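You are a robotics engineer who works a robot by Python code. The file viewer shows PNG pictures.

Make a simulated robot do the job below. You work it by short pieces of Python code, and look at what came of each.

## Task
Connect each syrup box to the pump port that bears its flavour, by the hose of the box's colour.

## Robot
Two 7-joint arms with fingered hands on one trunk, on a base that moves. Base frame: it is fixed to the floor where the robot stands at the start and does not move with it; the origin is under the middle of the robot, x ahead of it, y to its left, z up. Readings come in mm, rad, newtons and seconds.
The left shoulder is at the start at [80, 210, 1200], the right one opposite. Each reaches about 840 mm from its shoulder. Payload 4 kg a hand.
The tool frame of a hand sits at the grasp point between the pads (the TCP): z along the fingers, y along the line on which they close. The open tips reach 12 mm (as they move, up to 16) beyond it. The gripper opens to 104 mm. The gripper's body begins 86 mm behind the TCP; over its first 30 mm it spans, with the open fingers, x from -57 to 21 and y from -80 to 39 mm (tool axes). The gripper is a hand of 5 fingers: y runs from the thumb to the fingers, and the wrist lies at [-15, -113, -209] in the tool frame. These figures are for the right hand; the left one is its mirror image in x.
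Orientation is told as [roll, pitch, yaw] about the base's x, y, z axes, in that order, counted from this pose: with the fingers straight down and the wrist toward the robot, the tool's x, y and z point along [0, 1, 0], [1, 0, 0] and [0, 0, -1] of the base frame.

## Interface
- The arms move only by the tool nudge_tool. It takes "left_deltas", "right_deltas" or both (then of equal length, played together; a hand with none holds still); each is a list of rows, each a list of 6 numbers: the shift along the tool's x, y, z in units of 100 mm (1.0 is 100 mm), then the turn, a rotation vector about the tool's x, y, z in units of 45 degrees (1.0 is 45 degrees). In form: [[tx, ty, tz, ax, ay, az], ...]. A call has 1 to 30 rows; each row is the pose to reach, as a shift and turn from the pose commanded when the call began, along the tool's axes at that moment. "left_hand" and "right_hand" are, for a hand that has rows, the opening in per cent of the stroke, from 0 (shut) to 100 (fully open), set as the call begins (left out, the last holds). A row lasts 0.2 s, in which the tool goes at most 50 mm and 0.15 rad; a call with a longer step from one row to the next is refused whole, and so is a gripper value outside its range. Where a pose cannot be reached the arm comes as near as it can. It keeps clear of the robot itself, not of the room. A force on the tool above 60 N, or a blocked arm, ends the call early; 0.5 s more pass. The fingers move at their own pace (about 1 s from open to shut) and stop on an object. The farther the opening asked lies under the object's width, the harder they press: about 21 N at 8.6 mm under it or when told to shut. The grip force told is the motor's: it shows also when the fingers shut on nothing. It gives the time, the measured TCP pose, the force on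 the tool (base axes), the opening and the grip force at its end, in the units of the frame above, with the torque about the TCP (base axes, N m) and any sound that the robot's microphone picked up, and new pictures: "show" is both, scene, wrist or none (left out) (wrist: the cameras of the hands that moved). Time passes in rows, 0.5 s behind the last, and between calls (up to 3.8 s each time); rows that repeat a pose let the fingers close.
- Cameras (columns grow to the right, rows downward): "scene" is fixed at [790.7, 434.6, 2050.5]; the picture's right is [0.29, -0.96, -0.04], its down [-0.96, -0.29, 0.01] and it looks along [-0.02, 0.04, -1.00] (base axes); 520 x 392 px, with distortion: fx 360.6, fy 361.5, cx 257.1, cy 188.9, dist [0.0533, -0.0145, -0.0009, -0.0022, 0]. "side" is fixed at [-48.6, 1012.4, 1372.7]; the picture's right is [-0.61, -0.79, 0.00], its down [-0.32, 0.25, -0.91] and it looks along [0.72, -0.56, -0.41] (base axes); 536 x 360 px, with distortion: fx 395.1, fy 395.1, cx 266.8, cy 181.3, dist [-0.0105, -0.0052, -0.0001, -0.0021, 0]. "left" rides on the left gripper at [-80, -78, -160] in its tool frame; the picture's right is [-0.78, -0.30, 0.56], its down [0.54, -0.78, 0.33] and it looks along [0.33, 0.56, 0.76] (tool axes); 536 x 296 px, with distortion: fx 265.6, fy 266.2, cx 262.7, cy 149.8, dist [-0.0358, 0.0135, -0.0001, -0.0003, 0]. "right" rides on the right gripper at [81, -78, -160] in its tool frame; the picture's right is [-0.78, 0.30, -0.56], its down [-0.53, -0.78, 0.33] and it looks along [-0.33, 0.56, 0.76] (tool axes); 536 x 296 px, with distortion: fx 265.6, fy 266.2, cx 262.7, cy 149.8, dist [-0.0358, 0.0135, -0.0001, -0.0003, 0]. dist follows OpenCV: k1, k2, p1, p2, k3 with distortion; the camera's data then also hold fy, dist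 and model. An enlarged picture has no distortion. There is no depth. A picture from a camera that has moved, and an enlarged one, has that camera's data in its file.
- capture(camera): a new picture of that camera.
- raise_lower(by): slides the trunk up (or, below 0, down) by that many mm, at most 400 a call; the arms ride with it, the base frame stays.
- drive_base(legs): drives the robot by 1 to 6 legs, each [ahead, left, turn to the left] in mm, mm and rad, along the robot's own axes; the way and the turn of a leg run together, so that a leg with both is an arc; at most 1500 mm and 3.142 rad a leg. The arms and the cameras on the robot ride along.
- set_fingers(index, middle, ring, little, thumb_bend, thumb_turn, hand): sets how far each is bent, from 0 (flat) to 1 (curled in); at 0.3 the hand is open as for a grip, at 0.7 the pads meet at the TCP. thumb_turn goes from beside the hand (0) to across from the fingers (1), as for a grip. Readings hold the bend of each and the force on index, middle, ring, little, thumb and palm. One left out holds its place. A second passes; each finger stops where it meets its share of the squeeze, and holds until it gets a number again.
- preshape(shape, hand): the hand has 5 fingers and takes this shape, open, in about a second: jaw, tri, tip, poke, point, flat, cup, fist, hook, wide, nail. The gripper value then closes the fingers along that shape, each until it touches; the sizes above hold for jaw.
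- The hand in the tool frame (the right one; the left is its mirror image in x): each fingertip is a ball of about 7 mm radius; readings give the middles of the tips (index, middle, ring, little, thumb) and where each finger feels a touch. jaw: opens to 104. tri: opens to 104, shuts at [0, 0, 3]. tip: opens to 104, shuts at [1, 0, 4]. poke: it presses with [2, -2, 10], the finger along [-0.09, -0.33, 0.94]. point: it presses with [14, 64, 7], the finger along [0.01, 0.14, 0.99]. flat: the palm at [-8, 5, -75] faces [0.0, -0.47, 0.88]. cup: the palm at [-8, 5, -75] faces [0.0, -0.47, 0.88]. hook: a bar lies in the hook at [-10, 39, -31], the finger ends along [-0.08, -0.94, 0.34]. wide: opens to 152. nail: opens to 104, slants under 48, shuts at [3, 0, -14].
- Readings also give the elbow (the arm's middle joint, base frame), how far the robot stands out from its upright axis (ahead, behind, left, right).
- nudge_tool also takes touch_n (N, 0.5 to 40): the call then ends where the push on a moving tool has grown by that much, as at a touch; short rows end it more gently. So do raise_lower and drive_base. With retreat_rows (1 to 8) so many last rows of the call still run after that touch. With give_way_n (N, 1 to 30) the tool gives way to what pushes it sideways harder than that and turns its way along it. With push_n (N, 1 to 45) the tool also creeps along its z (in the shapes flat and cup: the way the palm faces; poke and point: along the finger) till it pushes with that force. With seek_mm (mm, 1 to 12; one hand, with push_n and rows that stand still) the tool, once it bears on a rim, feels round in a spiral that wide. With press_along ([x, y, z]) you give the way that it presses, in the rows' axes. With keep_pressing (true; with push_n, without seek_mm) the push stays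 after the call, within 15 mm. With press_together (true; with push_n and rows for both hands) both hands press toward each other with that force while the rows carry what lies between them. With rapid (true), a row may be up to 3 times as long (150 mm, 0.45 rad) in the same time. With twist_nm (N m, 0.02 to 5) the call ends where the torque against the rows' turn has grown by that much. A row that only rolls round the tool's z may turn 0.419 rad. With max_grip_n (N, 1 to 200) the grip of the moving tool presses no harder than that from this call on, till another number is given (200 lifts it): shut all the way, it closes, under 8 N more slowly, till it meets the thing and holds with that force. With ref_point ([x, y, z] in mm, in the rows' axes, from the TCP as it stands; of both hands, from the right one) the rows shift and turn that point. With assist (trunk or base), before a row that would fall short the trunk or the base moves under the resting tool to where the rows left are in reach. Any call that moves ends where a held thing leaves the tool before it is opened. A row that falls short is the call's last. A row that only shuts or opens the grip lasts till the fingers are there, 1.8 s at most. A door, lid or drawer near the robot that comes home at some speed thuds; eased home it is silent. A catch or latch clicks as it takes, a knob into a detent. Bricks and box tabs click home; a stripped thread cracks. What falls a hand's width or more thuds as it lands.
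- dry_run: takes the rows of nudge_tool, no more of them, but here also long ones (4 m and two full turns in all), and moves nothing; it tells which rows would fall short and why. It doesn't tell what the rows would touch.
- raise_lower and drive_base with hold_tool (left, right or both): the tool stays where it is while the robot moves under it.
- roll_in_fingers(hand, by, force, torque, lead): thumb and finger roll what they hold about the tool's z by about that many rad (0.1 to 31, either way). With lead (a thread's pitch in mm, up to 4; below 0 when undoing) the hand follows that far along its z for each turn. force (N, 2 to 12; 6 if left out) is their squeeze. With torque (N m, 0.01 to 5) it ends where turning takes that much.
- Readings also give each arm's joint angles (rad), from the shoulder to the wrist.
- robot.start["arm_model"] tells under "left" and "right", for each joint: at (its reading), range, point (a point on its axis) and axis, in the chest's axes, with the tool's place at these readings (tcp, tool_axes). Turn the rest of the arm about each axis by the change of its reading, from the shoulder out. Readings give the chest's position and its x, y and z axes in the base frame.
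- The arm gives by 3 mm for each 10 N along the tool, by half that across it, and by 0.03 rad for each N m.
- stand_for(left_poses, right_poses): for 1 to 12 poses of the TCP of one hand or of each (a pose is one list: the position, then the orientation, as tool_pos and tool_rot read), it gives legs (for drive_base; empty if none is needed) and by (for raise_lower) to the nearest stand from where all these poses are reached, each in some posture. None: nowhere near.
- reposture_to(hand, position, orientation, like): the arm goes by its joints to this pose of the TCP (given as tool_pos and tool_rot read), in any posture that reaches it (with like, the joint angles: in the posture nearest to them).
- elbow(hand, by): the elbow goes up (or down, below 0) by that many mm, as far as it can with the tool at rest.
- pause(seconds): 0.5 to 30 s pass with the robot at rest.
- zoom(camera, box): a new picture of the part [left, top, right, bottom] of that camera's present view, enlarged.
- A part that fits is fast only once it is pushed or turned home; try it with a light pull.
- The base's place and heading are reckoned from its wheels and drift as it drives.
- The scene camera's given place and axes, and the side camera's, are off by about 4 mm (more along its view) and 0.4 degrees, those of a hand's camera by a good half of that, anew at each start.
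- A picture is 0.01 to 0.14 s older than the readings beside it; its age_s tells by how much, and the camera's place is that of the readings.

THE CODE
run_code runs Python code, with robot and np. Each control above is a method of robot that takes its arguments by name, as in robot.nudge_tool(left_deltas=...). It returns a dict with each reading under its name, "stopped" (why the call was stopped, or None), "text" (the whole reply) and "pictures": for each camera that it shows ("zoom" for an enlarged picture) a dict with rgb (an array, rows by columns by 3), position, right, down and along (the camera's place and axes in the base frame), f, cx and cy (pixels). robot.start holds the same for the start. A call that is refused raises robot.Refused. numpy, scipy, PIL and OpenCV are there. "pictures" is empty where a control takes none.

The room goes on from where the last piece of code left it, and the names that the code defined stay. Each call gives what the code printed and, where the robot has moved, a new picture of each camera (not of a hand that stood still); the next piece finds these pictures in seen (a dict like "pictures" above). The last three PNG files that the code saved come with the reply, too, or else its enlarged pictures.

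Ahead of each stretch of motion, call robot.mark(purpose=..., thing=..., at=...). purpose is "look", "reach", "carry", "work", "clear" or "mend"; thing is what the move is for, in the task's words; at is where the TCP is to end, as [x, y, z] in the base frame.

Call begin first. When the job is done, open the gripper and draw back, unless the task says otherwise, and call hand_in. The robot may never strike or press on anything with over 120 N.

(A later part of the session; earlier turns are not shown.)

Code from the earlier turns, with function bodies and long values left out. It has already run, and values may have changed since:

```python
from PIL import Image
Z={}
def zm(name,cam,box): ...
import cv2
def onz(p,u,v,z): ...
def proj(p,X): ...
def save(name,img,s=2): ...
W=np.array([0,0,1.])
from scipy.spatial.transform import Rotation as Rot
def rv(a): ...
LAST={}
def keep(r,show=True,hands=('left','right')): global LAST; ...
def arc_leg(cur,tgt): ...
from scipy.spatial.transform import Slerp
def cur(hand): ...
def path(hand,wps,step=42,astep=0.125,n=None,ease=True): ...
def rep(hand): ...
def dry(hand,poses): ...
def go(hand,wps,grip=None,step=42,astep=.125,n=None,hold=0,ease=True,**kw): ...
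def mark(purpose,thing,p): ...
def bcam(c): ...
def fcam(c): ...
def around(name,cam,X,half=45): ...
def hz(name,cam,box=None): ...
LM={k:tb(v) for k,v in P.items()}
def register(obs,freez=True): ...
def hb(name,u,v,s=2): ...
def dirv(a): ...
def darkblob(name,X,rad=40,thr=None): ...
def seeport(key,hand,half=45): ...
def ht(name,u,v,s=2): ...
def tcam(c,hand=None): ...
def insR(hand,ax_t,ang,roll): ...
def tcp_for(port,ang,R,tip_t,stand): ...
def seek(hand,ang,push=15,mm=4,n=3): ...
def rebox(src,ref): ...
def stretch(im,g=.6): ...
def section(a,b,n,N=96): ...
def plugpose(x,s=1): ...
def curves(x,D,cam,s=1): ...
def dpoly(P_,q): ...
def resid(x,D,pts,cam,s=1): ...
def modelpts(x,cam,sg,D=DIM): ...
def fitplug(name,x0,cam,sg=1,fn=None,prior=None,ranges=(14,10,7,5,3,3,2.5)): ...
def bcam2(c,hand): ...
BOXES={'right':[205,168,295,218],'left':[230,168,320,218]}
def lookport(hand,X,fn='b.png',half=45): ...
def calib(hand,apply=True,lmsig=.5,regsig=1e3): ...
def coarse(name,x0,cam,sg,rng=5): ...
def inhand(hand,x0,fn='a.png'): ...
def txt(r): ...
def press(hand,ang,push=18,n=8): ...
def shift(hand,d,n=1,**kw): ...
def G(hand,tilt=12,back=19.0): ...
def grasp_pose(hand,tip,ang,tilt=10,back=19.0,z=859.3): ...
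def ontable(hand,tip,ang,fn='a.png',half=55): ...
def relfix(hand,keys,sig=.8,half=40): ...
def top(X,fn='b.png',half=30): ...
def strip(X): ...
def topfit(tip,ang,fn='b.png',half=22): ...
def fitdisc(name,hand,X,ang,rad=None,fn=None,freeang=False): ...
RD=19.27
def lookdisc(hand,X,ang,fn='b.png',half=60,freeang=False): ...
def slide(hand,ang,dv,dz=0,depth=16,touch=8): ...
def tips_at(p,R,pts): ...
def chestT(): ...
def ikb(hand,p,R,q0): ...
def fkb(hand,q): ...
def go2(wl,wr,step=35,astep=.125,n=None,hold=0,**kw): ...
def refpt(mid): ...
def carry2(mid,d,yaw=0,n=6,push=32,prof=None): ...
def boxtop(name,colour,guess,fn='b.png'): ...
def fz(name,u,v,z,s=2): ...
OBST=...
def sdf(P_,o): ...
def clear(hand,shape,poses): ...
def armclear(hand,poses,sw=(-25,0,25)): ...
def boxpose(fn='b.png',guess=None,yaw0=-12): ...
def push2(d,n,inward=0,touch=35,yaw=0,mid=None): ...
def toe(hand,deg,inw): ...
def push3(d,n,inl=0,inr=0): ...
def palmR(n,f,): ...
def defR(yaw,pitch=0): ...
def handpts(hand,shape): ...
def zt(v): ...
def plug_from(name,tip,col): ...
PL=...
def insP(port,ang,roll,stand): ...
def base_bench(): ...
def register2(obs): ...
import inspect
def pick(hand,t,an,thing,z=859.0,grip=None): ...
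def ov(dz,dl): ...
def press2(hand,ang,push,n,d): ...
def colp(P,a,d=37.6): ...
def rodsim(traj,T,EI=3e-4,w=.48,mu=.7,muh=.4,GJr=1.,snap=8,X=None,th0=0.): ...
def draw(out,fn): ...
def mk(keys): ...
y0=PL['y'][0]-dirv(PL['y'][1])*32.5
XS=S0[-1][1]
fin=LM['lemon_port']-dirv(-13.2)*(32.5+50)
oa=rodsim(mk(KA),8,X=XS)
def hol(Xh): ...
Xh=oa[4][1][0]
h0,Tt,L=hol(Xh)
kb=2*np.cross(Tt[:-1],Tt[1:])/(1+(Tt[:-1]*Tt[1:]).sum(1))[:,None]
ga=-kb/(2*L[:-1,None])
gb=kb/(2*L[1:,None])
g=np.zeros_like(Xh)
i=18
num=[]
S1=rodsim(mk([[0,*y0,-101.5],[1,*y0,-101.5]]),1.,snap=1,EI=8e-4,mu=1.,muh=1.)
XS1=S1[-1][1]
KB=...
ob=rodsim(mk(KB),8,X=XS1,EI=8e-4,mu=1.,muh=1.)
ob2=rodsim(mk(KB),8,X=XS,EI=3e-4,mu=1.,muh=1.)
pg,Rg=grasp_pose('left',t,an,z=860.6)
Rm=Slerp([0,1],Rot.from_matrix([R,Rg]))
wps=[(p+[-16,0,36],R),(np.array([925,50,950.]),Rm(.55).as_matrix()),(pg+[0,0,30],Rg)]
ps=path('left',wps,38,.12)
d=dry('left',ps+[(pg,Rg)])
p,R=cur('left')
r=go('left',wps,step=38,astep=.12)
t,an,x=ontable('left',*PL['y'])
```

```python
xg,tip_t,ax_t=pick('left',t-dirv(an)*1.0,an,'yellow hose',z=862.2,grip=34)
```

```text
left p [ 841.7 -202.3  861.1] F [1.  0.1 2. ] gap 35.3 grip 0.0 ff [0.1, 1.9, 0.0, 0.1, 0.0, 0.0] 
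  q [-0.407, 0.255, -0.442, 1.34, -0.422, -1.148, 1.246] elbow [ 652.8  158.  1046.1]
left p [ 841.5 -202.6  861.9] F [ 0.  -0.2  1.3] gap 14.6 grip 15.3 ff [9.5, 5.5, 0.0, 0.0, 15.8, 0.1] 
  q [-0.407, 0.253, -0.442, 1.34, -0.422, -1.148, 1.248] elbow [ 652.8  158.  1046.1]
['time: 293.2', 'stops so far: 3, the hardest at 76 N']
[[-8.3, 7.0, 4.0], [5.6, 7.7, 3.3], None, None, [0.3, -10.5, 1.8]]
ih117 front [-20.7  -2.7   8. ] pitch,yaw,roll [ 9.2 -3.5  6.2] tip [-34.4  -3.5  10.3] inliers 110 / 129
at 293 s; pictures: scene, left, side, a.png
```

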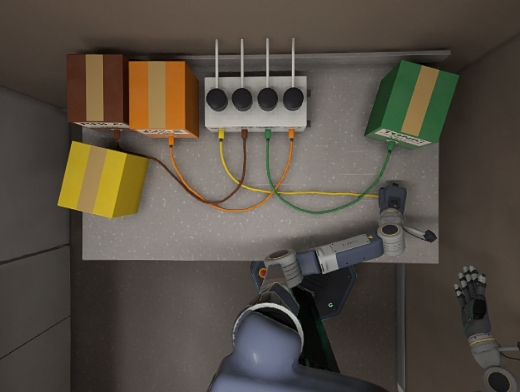

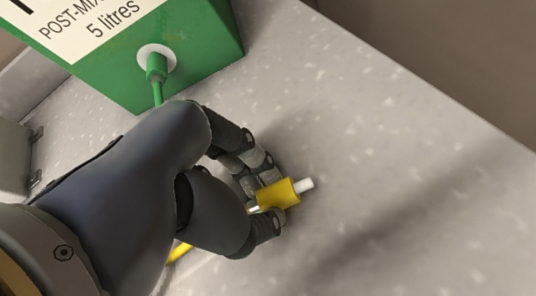

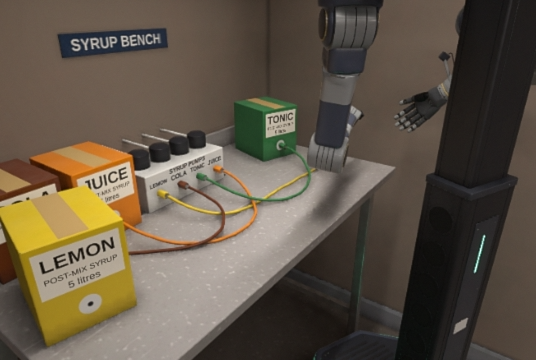

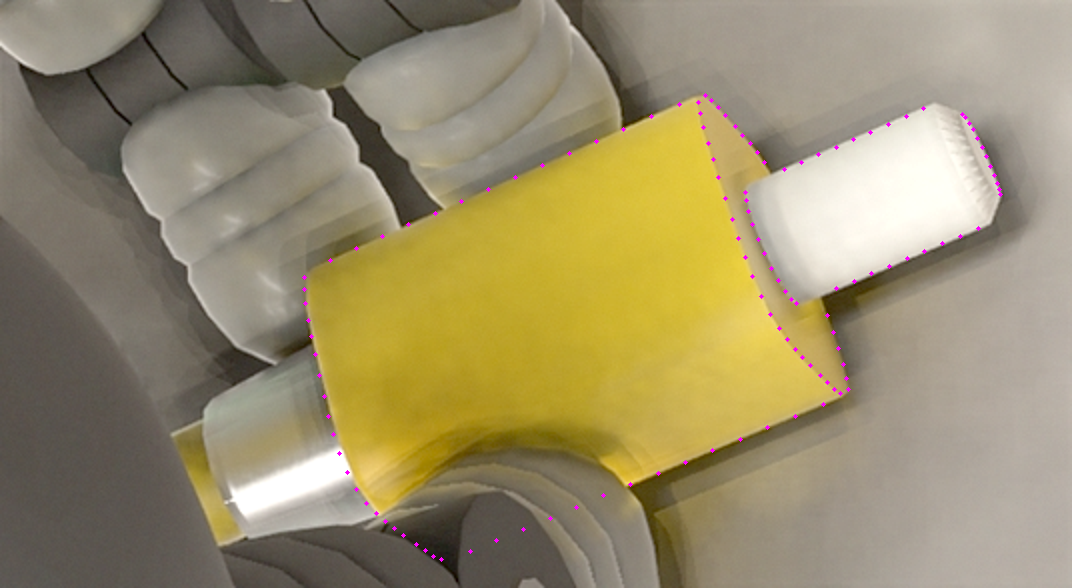

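```python
ROLL=12;port=LM['lemon_port'];AL=-13.2
D=np.array([-155,90,0.])
def sweep(R,Ri,pe):
    Rm=Slerp([0,1],Rot.from_matrix([R,Ri]))
    return [(np.array([678,100,908.]),Rm(.15).as_matrix()),(np.array([682,340,950.]),Rm(.5).as_matrix()),(np.array([698,580,952.]),Rm(.86).as_matrix()),(np.array([700,705,925.]),Rm(.98).as_matrix()),(pe,Ri)]
Ri=insR('left',ax_t,AL,ROLL);pe=tcp_for(port,AL,Ri,tip_t,70);pf=tcp_for(port,AL,Ri,tip_t,-14);print(pe,pf)
p,R=cur('left');W_=[(p+[0,0,18],R)]+[(a-D,b) for a,b in sweep(R,Ri,pe)]
ps=path('left',W_,42,.12);print(len(ps));d=dry('left',ps[:28]+[ps[-1],(pf-D,Ri)] if len(ps)>28 else ps+[(pf-D,Ri)])
clear('left','shut',[(a+D,b) for a,b in ps]+[(pf,Ri)])
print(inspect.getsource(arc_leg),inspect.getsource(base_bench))
```

```text
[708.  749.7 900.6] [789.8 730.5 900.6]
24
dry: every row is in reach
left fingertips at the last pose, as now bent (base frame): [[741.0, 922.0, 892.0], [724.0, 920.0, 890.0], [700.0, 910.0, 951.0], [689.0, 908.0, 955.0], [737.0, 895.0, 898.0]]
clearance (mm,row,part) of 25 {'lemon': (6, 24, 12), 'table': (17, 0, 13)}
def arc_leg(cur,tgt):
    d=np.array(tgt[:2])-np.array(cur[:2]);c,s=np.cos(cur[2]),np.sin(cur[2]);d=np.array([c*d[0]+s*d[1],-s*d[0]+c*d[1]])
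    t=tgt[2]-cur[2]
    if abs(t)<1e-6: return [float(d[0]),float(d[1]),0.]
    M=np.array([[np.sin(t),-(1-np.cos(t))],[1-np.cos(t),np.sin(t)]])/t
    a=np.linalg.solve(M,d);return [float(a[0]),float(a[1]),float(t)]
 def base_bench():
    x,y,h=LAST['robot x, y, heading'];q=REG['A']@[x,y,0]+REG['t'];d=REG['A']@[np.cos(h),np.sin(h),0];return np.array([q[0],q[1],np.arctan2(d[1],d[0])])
at 293 s; pictures: scene, side
```

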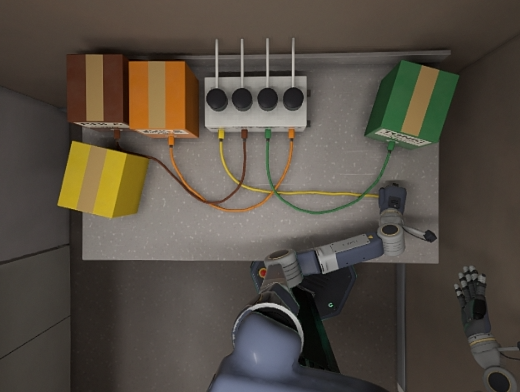

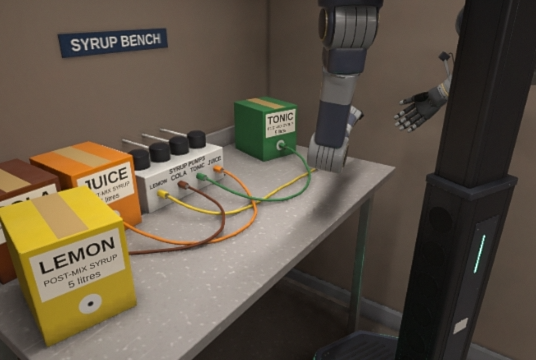

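```python
p,R=cur('left')
mark('carry','yellow hose',p+D+[0,0,18])
r=go('left',[(p+[-2,2,18],R)],step=12);txt(r)
b=base_bench();leg=arc_leg(b,[b[0]+D[0],b[1]+D[1],b[2]]);print(leg)
r=keep(robot.drive_base(legs=[leg]));rep('left');txt(r);print(base_bench())
xg,tip_t,ax_t=inhand('left',xg)
```

```text
left p [ 840.6 -197.9  879.5] F [-0.3  0.2 -0.7] gap 12.0 grip 14.6 ff [7.7, 4.7, 0.1, 0.1, 12.7, 0.0] 
  q [-0.403, 0.25, -0.438, 1.405, -0.412, -1.201, 1.215] elbow [ 653.1  160.7 1043.1]
['time: 294.5', 'stops so far: 3, the hardest at 76 N']
[-178.52504882833045, 15.931319494700716, 0.0]
left p [ 683.8 -109.8  879.2] F [ 0.3 -0.3 -0.1] gap 12.2 grip 14.8 ff [8.7, 4.9, 0.0, 0.0, 13.4, 0.0] 
  q [-0.405, 0.248, -0.44, 1.403, -0.415, -1.199, 1.216] elbow [ 496.2  247.8 1045.3]
['time: 296.6', 'stops so far: 3, the hardest at 76 N']
[295.2 126.3  -0.4]
ih118 front [-20.7  -3.7   8.9] pitch,yaw,roll [ 8.9 -7.6  7.2] tip [-34.3  -5.5  11. ] inliers 115 / 129
at 297 s; pictures: scene, right, left, side, a.png
```

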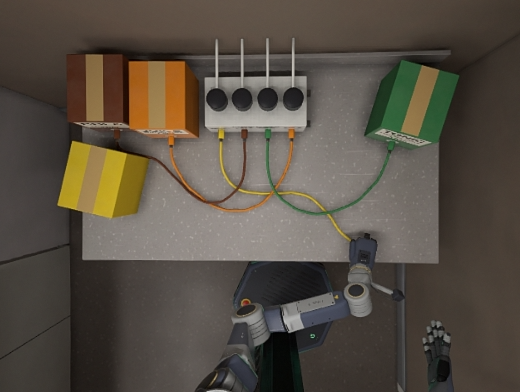

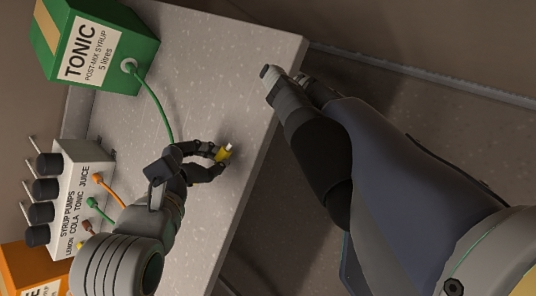

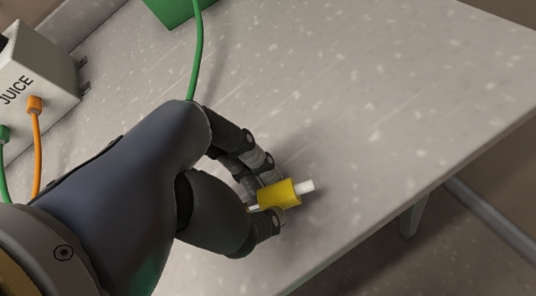

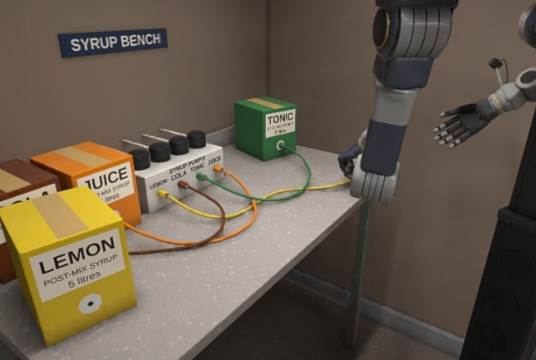

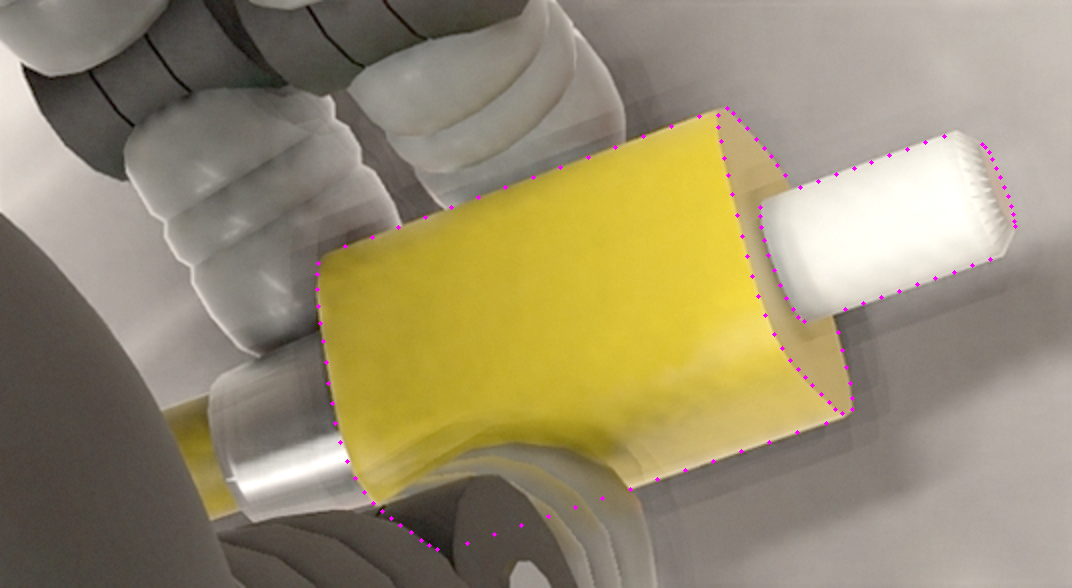

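```python
p,R=cur('left');Ri=insR('left',ax_t,AL,ROLL);pe=tcp_for(port,AL,Ri,tip_t,70)
Rm=Slerp([0,1],Rot.from_matrix([R,Ri]))
w1=[(np.array([676,100,906.]),Rm(.15).as_matrix()),(np.array([680,300,945.]),Rm(.45).as_matrix()),(np.array([686,430,953.]),Rm(.63).as_matrix())]
ps=path('left',w1,36,.11);print(len(ps));d=dry('left',ps);assert 'every row is in reach' in d['text']
mark('carry','yellow hose',pe)
r=go('left',w1,step=36,astep=.11);txt(r)
xg,tip_t,ax_t=inhand('left',xg)
z=zm('all','scene',[90,120,330,300]);save('b.png',z['rgb'],2)
```

```text
18
dry: every row is in reach
left fingertips at the last pose, as now bent (base frame): [[564.0, 635.0, 950.0], [548.0, 642.0, 947.0], [519.0, 648.0, 1012.0], [507.0, 652.0, 1016.0], [545.0, 615.0, 954.0]]
left p [686.8 432.1 951.6] F [ 1.3 -0.3  0. ] gap 8.6 grip 14.4 ff [8.2, 6.8, 0.0, 0.0, 14.1, 0.1] 
  q [0.119, -0.403, 0.794, 2.145, 0.195, -1.325, 0.562] elbow [ 323.8  312.  1070.7]
['time: 301.1', 'stops so far: 3, the hardest at 76 N']
ih119 front [-20.5  -5.5   8.5] pitch,yaw,roll [  4.9 -12.    8. ] tip [-34.1  -8.4   9.7] inliers 116 / 128
at 301 s; pictures: scene, left, side, a.png, b.png
```

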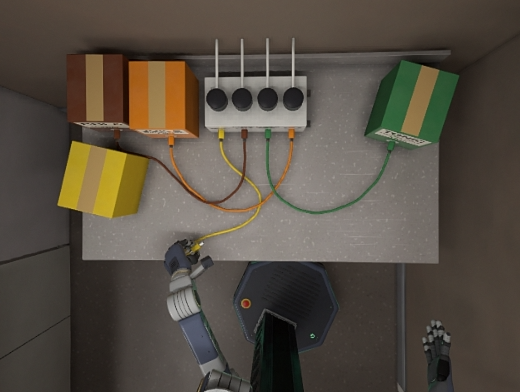

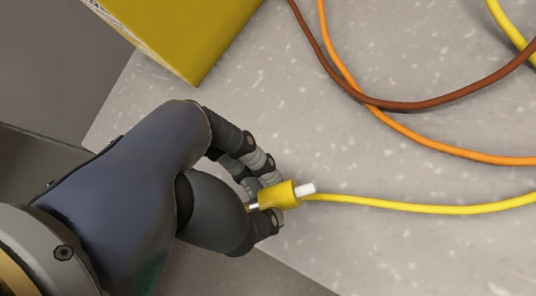

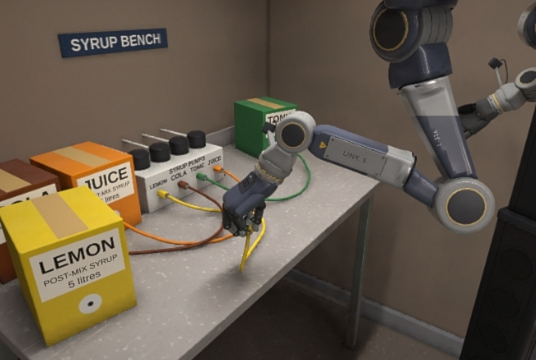

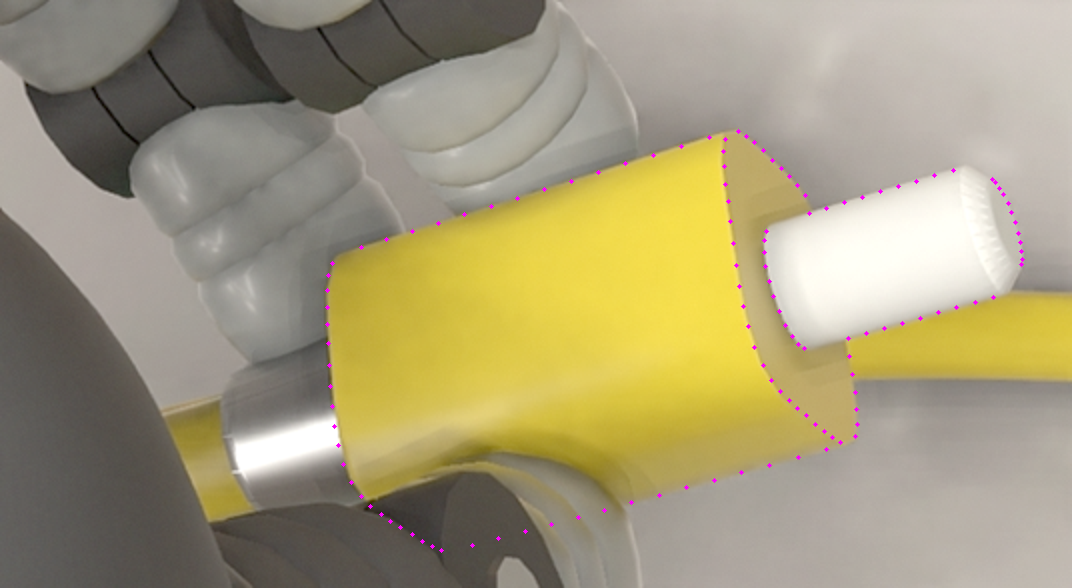

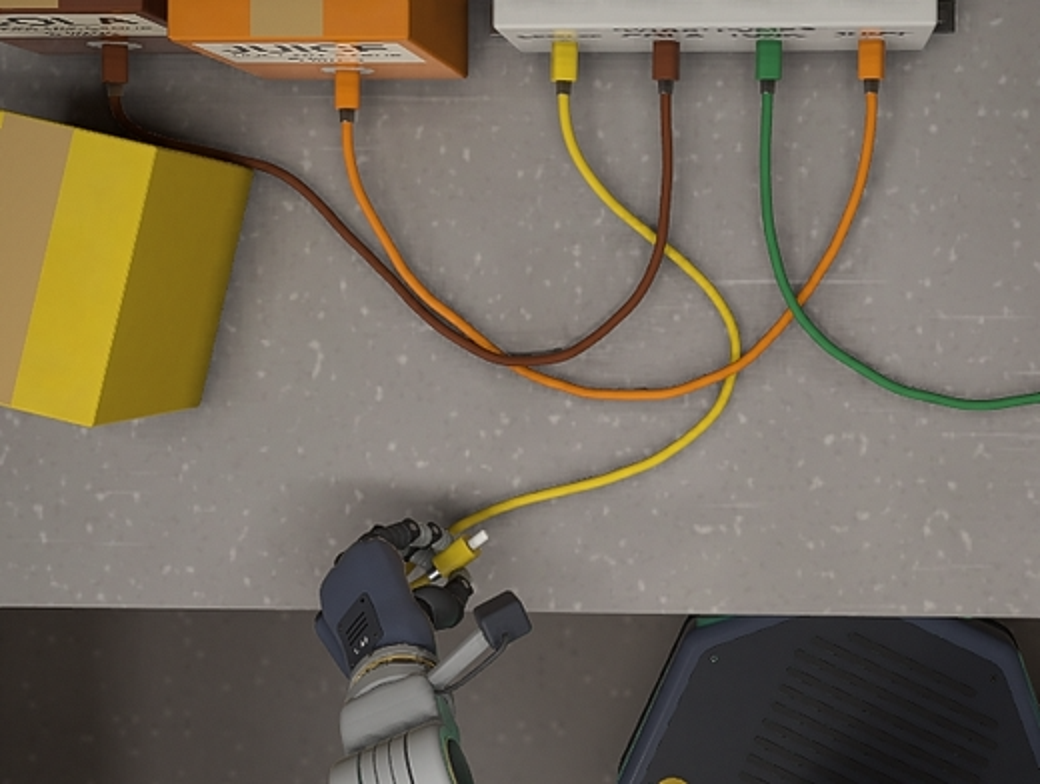

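```python
print(LAST['left_touch'],LAST['left_fingertips'],LAST['left_finger forces']);print([ (k,LAST[k]) for k in LAST if k.startswith('left') and ('bend' in k or 'torque' in k)])
p,R=cur('left')
z=around('sd','side',p+[0,0,-30],45);save('a.png',stretch(z['rgb'],.8),2)
z=around('tp','scene',p,22);save('b.png',stretch(z['rgb'],.8),2)
print(xg,tip_t,ax_t)
```

```text
[[-7.8, 6.5, 5.1], [8.0, 7.2, 4.0], None, None, [1.4, -9.8, 3.4]] [[-9.2, 11.0, 4.7], [8.7, 10.6, 3.2], [25.6, -4.0, -66.0], [37.0, -5.0, -70.5], [2.1, -14.8, 3.5]] [8.2, 6.8, 0.0, 0.0, 14.1, 0.1]
[('left_ft_torque', [-0.01, 0.01, -0.02]), ('left_bend', [0.66, 0.67, 1.0, 1.0, 0.65, 1.0])]
[-20.5  -5.5   8.5   0.1  -0.2   0.1] [-34.1  -8.4   9.7] [-1.  -0.2  0.1]
at 301 s; pictures: a.png, b.png
```

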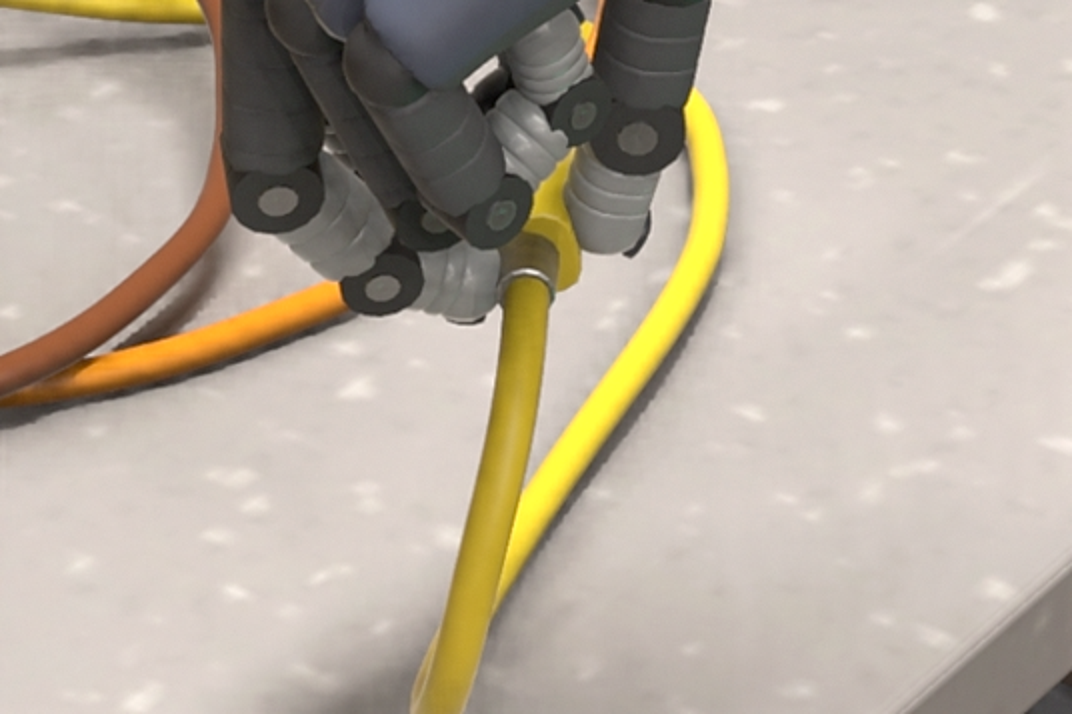

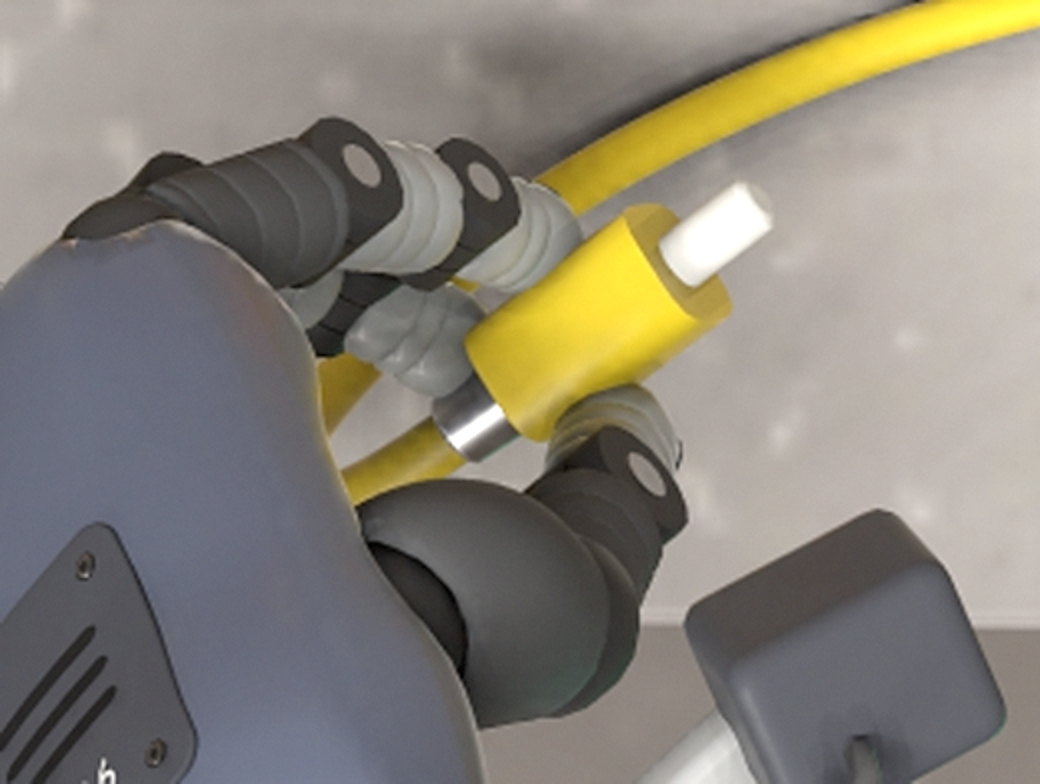

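```python
p,R=cur('left');axg=np.array([-np.cos(.11)*np.cos(.15),-np.cos(.11)*np.sin(.15),np.sin(.11)])
Ri=insR('left',axg,AL,ROLL);pe=tcp_for(port,AL,Ri,np.array([-34.2,-6.2,10]),72)
Rm=Slerp([0,1],Rot.from_matrix([R,Ri]))
w2=[(np.array([694,570,952.]),Rm(.6).as_matrix()),(np.array([700,695,928.]),Rm(.95).as_matrix()),(pe,Ri)]
ps=path('left',w2,32,.10);print(len(ps),pe);d=dry('left',ps);assert 'every row is in reach' in d['text'];clear('left','shut',ps);armclear('left',ps)
mark('carry','yellow hose',pe)
r=go('left',w2,step=32,astep=.10);txt(r)
xg,tip_t,ax_t=inhand('left',xg)
z=around('sd','side',port+[-50,0,0],50);save('b.png',stretch(z['rgb'],.8),2)
```

```text
13 [706.1 749.9 902.2]
dry: every row is in reach
left fingertips at the last pose, as now bent (base frame): [[478.0, 949.0, 897.0], [460.0, 944.0, 897.0], [439.0, 938.0, 967.0], [427.0, 935.0, 971.0], [473.0, 922.0, 904.0]]
clearance (mm,row,part) of 13 {'lemon': (41, 12, 9), 'table': (42, 12, 13)}
arm clearance {} reach 503
left p [706.4 749.1 902. ] F [0.8 0.4 0.8] gap 5.0 grip 14.7 ff [10.3, 7.1, 0.0, 0.0, 17.8, 0.0] 
  q [1.018, 0.782, 1.007, 1.051, -0.604, -1.098, 0.11] elbow [ 629.6  383.9 1120. ]
['time: 304.7', 'stops so far: 3, the hardest at 76 N']
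ih121 front [-20.8  -6.    8.8] pitch,yaw,roll [  4.  -13.    9.4] tip [-34.2  -9.2   9.8] inliers 103 / 129
at 305 s; pictures: scene, left, side, a.png, b.png
```

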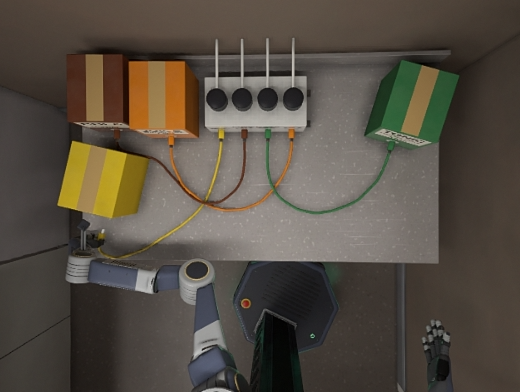

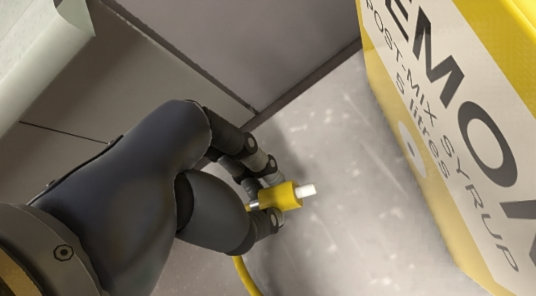

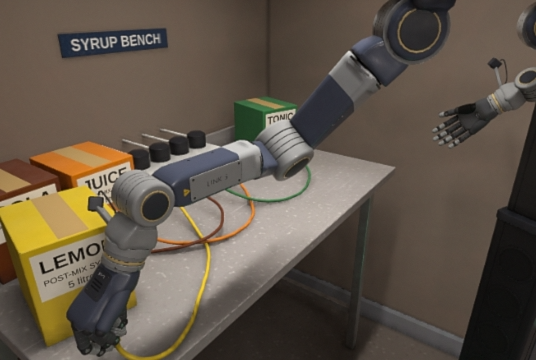

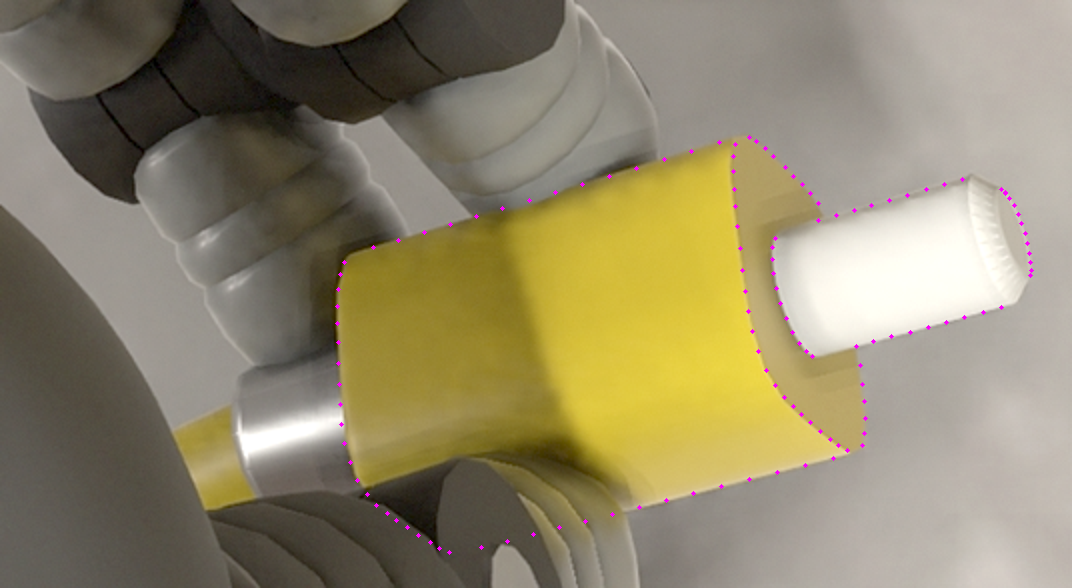

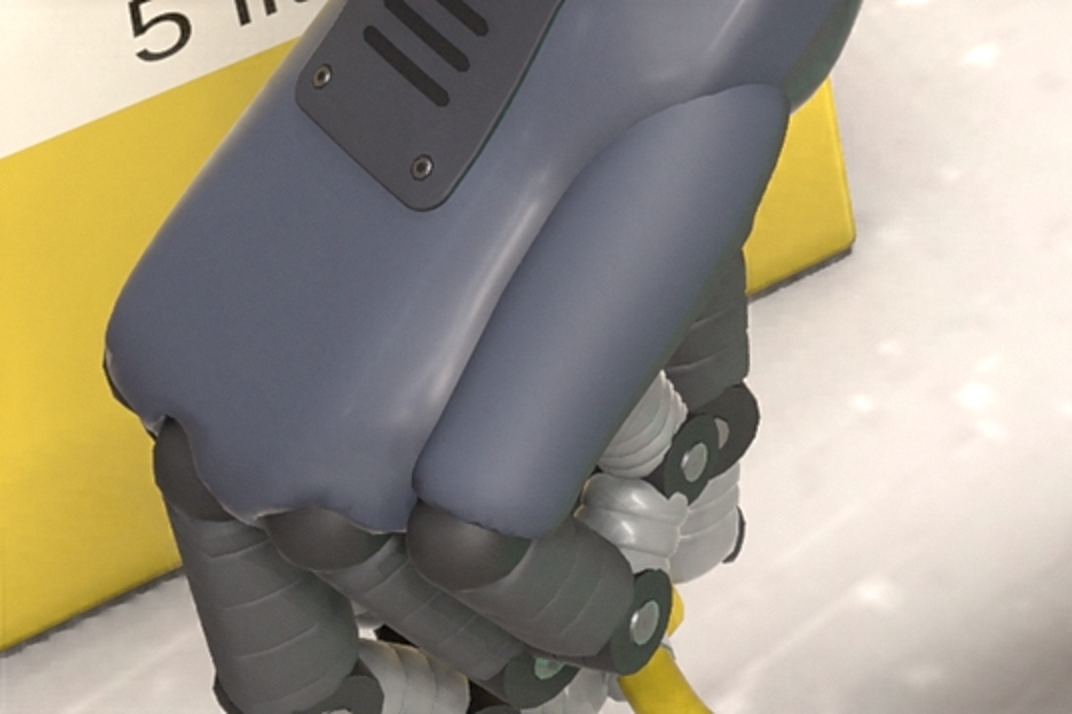

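```python
print(LAST['left_touch'],LAST['left_fingertips'],LAST['left_finger forces'],LAST['left_bend'])
p,R=cur('left');a=R@ax_t;print('tip now',p+R@tip_t,'yaw',np.degrees(np.arctan2(a[1],a[0])),'slope',np.degrees(np.arcsin(a[2])))
z=around('tp','scene',p+[30,-10,0],24);save('a.png',stretch(z['rgb'],.8),2)
x=lookdisc('left',port,AL);print(x)
x2=lookdisc('left',port,AL,freeang=True);print(x2)
```

```text
[[-8.4, 5.7, 4.9], [7.5, 7.1, 5.3], None, None, [1.1, -10.2, 4.0]] [[-9.9, 9.3, 5.0], [8.7, 10.6, 3.2], [25.6, -4.0, -66.0], [37.0, -5.0, -70.5], [2.1, -14.8, 3.5]] [10.3, 7.1, 0.0, 0.0, 17.8, 0.0] [0.65, 0.67, 1.0, 1.0, 0.65, 1.0]
tip now [740.4 736.1 897.1] yaw -17.0098133685113 slope 3.2310237530604033
lp122 blob 314.4 144.7 [ 41  81 874] at z: [815.3 718.2 896.4]
lp122 disc [815.86, 719.1, 898.15, 19.27, -13.2] rms 1.34 76
[815.9 719.1 898.1  19.3 -13.2]
lp123 blob 314.4 144.7 [ 41  81 872] at z: [815.3 718.2 896.4]
lp123 disc [815.91, 719.03, 897.81, 19.27, -11.94] rms 1.41 79
[815.9 719.  897.8  19.3 -11.9]
at 305 s; pictures: a.png, b.png
```

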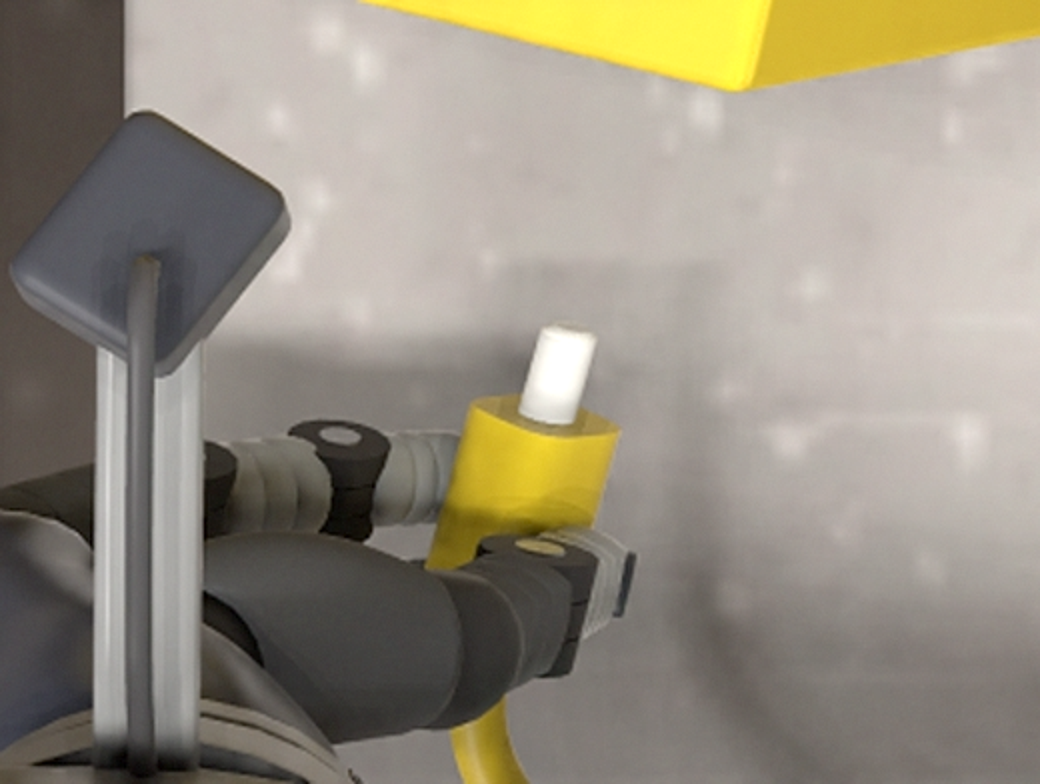

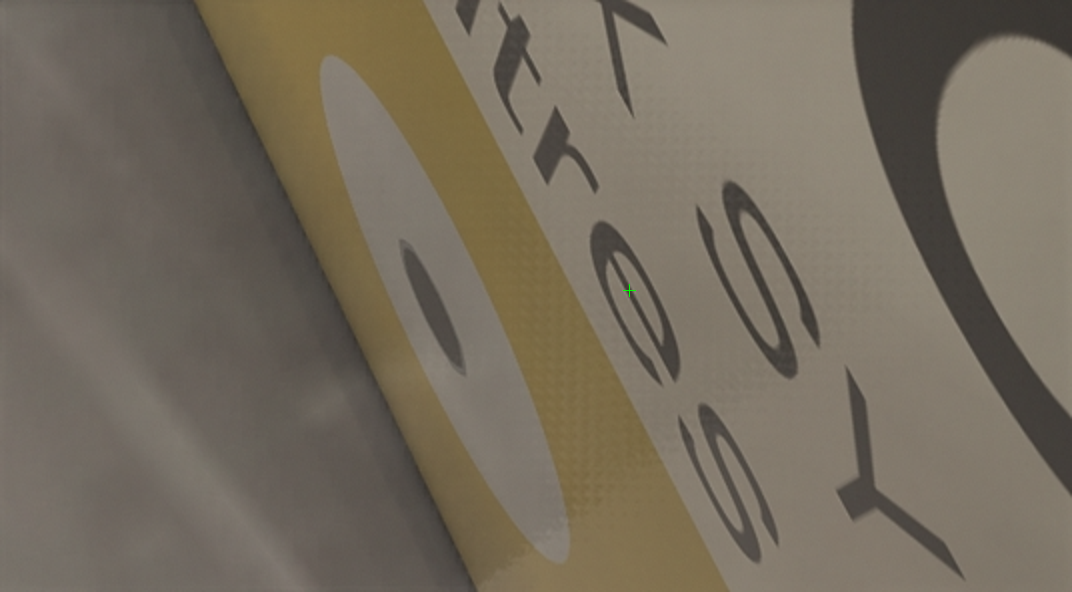

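```python
nm='lp123';c=bcam2(Z[nm],'left');Y=onz(c,433/2-.5,307/2-.5,896.4);print(Y)
x=fitdisc(nm,'left',Y,AL,rad=RD);x2=fitdisc(nm,'left',Y,AL,rad=RD,freeang=True)
im=np.array(Image.fromarray(Z[nm]['rgb']).resize((1072,592),Image.BICUBIC))
for th in np.linspace(0,2*np.pi,60):
    for rr in (RD,4.9):
        u,v=proj(c,x2[:3]+rr*(np.cos(th)*dirv(x2[4]+90)+np.sin(th)*W));cv2.circle(im,(int(2*u+1),int(2*v+1)),1,(255,0,255),-1)
Image.fromarray(im).save('b.png')
tipb=p+R@tip_t
print('scene tip',fz('tp',570,326,897.1),'pin base',fz('tp',548,414,896.3),'hand says',tipb)
cs2=fcam(Z['tp']);print(np.array(proj(cs2,tipb))*2,np.array(proj(cs2,tipb-a*13.9))*2,np.array(proj(cs2,tipb+[0,0,1]))*2)
```

```text
[804.8 724.2 896.4]
lp123 disc [804.85, 724.06, 898.11, 19.27, -13.2] rms 0.34 120
lp123 disc [804.86, 724.08, 898.06, 19.27, -13.06] rms 0.25 120
scene tip [746.1 735.2 897.1] pin base [732.8 738.9 896.3] hand says [740.4 736.1 897.1]
[563.2 363.5] [539.1 451.8] [560.1 364.4]
at 305 s; pictures: b.png
```

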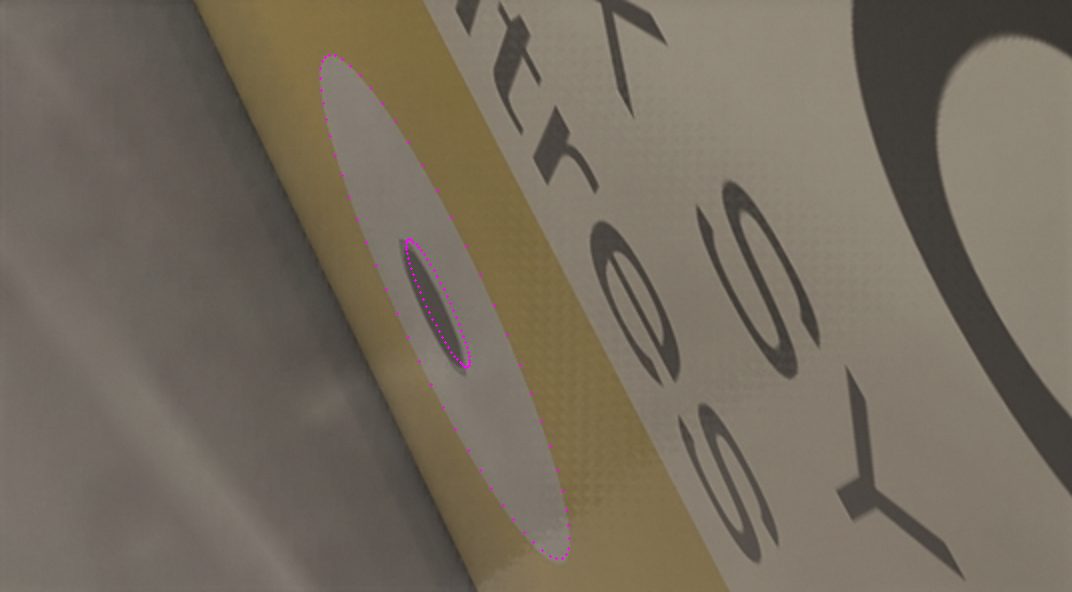

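```python
portc=np.array([804.85,724.07,898.9]);AL=-13.1;OFF=np.array([5.7,-.9,0])
OBST['lemon'][0]=portc[:2]+dirv(AL)[:2]*94;OBST['lemon'][1]=AL
Ri=insR('left',ax_t,AL,ROLL);pe=tcp_for(portc,AL,Ri,tip_t,4)
P_,rad=handpts('left','shut')
for s in (4,-9,-14): print(s,np.round(sdf(P_@Ri.T+tcp_for(portc,AL,Ri,tip_t,s),OBST['lemon'])-rad).tolist())
Rp=rv(np.cross(dirv(AL),W)*np.radians(5.5))@Ri;pin=tcp_for(portc,AL,Ri,tip_t,-14)+Ri@[0,-2,4];print('pitched',np.round(sdf((P_-[0,-2,4])@Rp.T+pin,OBST['lemon'])-rad).tolist())
print(np.degrees(Rot.from_matrix(Ri@R.T).as_rotvec()))
armclear('left',[(pin,Rp),(pin,Ri)])
print([k for k in Z if Z[k]['rgb'].shape[0]==360][-30:])
```

```text
4 [58.0, 29.0, 16.0, 20.0, 54.0, 27.0, 49.0, 65.0, 82.0, 30.0, 39.0, 17.0, 27.0, 44.0, 30.0, 30.0, 49.0, 25.0, 67.0, 82.0]
-9 [53.0, 20.0, 4.0, 7.0, 41.0, 14.0, 36.0, 52.0, 69.0, 30.0, 39.0, 4.0, 14.0, 31.0, 17.0, 17.0, 36.0, 12.0, 54.0, 69.0]
-14 [52.0, 18.0, -1.0, 2.0, 36.0, 9.0, 31.0, 47.0, 64.0, 30.0, 39.0, -1.0, 9.0, 26.0, 12.0, 12.0, 31.0, 7.0, 49.0, 64.0]
pitched [58.0, 27.0, 12.0, 12.0, 46.0, 16.0, 38.0, 54.0, 71.0, 38.0, 43.0, 7.0, 9.0, 26.0, 12.0, 15.0, 33.0, 11.0, 52.0, 68.0]
[0.9 3.1 3.9]
arm clearance {'lemon': (48, 1, 25)} reach 531
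[]
at 305 s; pictures: none, as the robot has not moved
```

```python
mark('carry','yellow hose',pe)
r=go('left',[(pe,Ri)],step=18,astep=.11);txt(r)
p,R=cur('left');a=R@ax_t;tipb=p+R@tip_t;print('tip now',tipb,'yaw',np.degrees(np.arctan2(a[1],a[0])),'slope',np.degrees(np.arcsin(a[2])),'lat',(tipb-portc)@dirv(AL+90),'ax',(tipb-portc)@dirv(AL))
print(LAST['left_touch'],LAST['left_fingertips'])
Z['tp0']=Z['tp']
z=around('tp','scene',port-dirv(AL)*30,16);c=fcam(z);im=np.array(Image.fromarray(stretch(z['rgb'],.8).astype(np.uint8)).resize((1040,784),Image.BICUBIC))
for s in range(0,70,2):
    u,v=proj(c,portc+OFF-[0,0,.8]-dirv(AL)*s);cv2.circle(im,(int(2*u+1),int(2*v+1)),1 if s%10 else 3,(255,0,255),-1)
Image.fromarray(im).save('a.png')
z=around('sd','side',port+[-30,0,0],50);save('b.png',stretch(z['rgb'],.8),2)
z=hz('ihx','left',BOXES['left']);save('c.png',z['rgb'],2)
```

```text
left p [765.5 735.1 907.4] F [-0.8  0.2  0.4] gap 5.0 grip 14.9 ff [10.1, 7.4, 0.0, 0.1, 17.8, 0.0] 
  q [0.935, 0.848, 0.962, 0.923, -0.808, -1.08, 0.403] elbow [ 651.6  376.4 1133.4]
['time: 306.4', 'stops so far: 3, the hardest at 76 N']
tip now [800.  724.4 900.7] yaw -13.283899854855989 slope 0.3146184562992711 lat -0.7587433193030395 ax -4.756909595735496
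[[-8.9, 6.2, 4.4], [9.2, 7.2, 4.9], None, None, [1.3, -10.1, 4.2]] [[-9.9, 9.3, 5.0], [8.7, 10.6, 3.2], [25.6, -4.0, -66.0], [37.0, -5.0, -70.5], [2.1, -14.8, 3.5]]
at 306 s; pictures: scene, left, side, a.png, b.png, c.png
```

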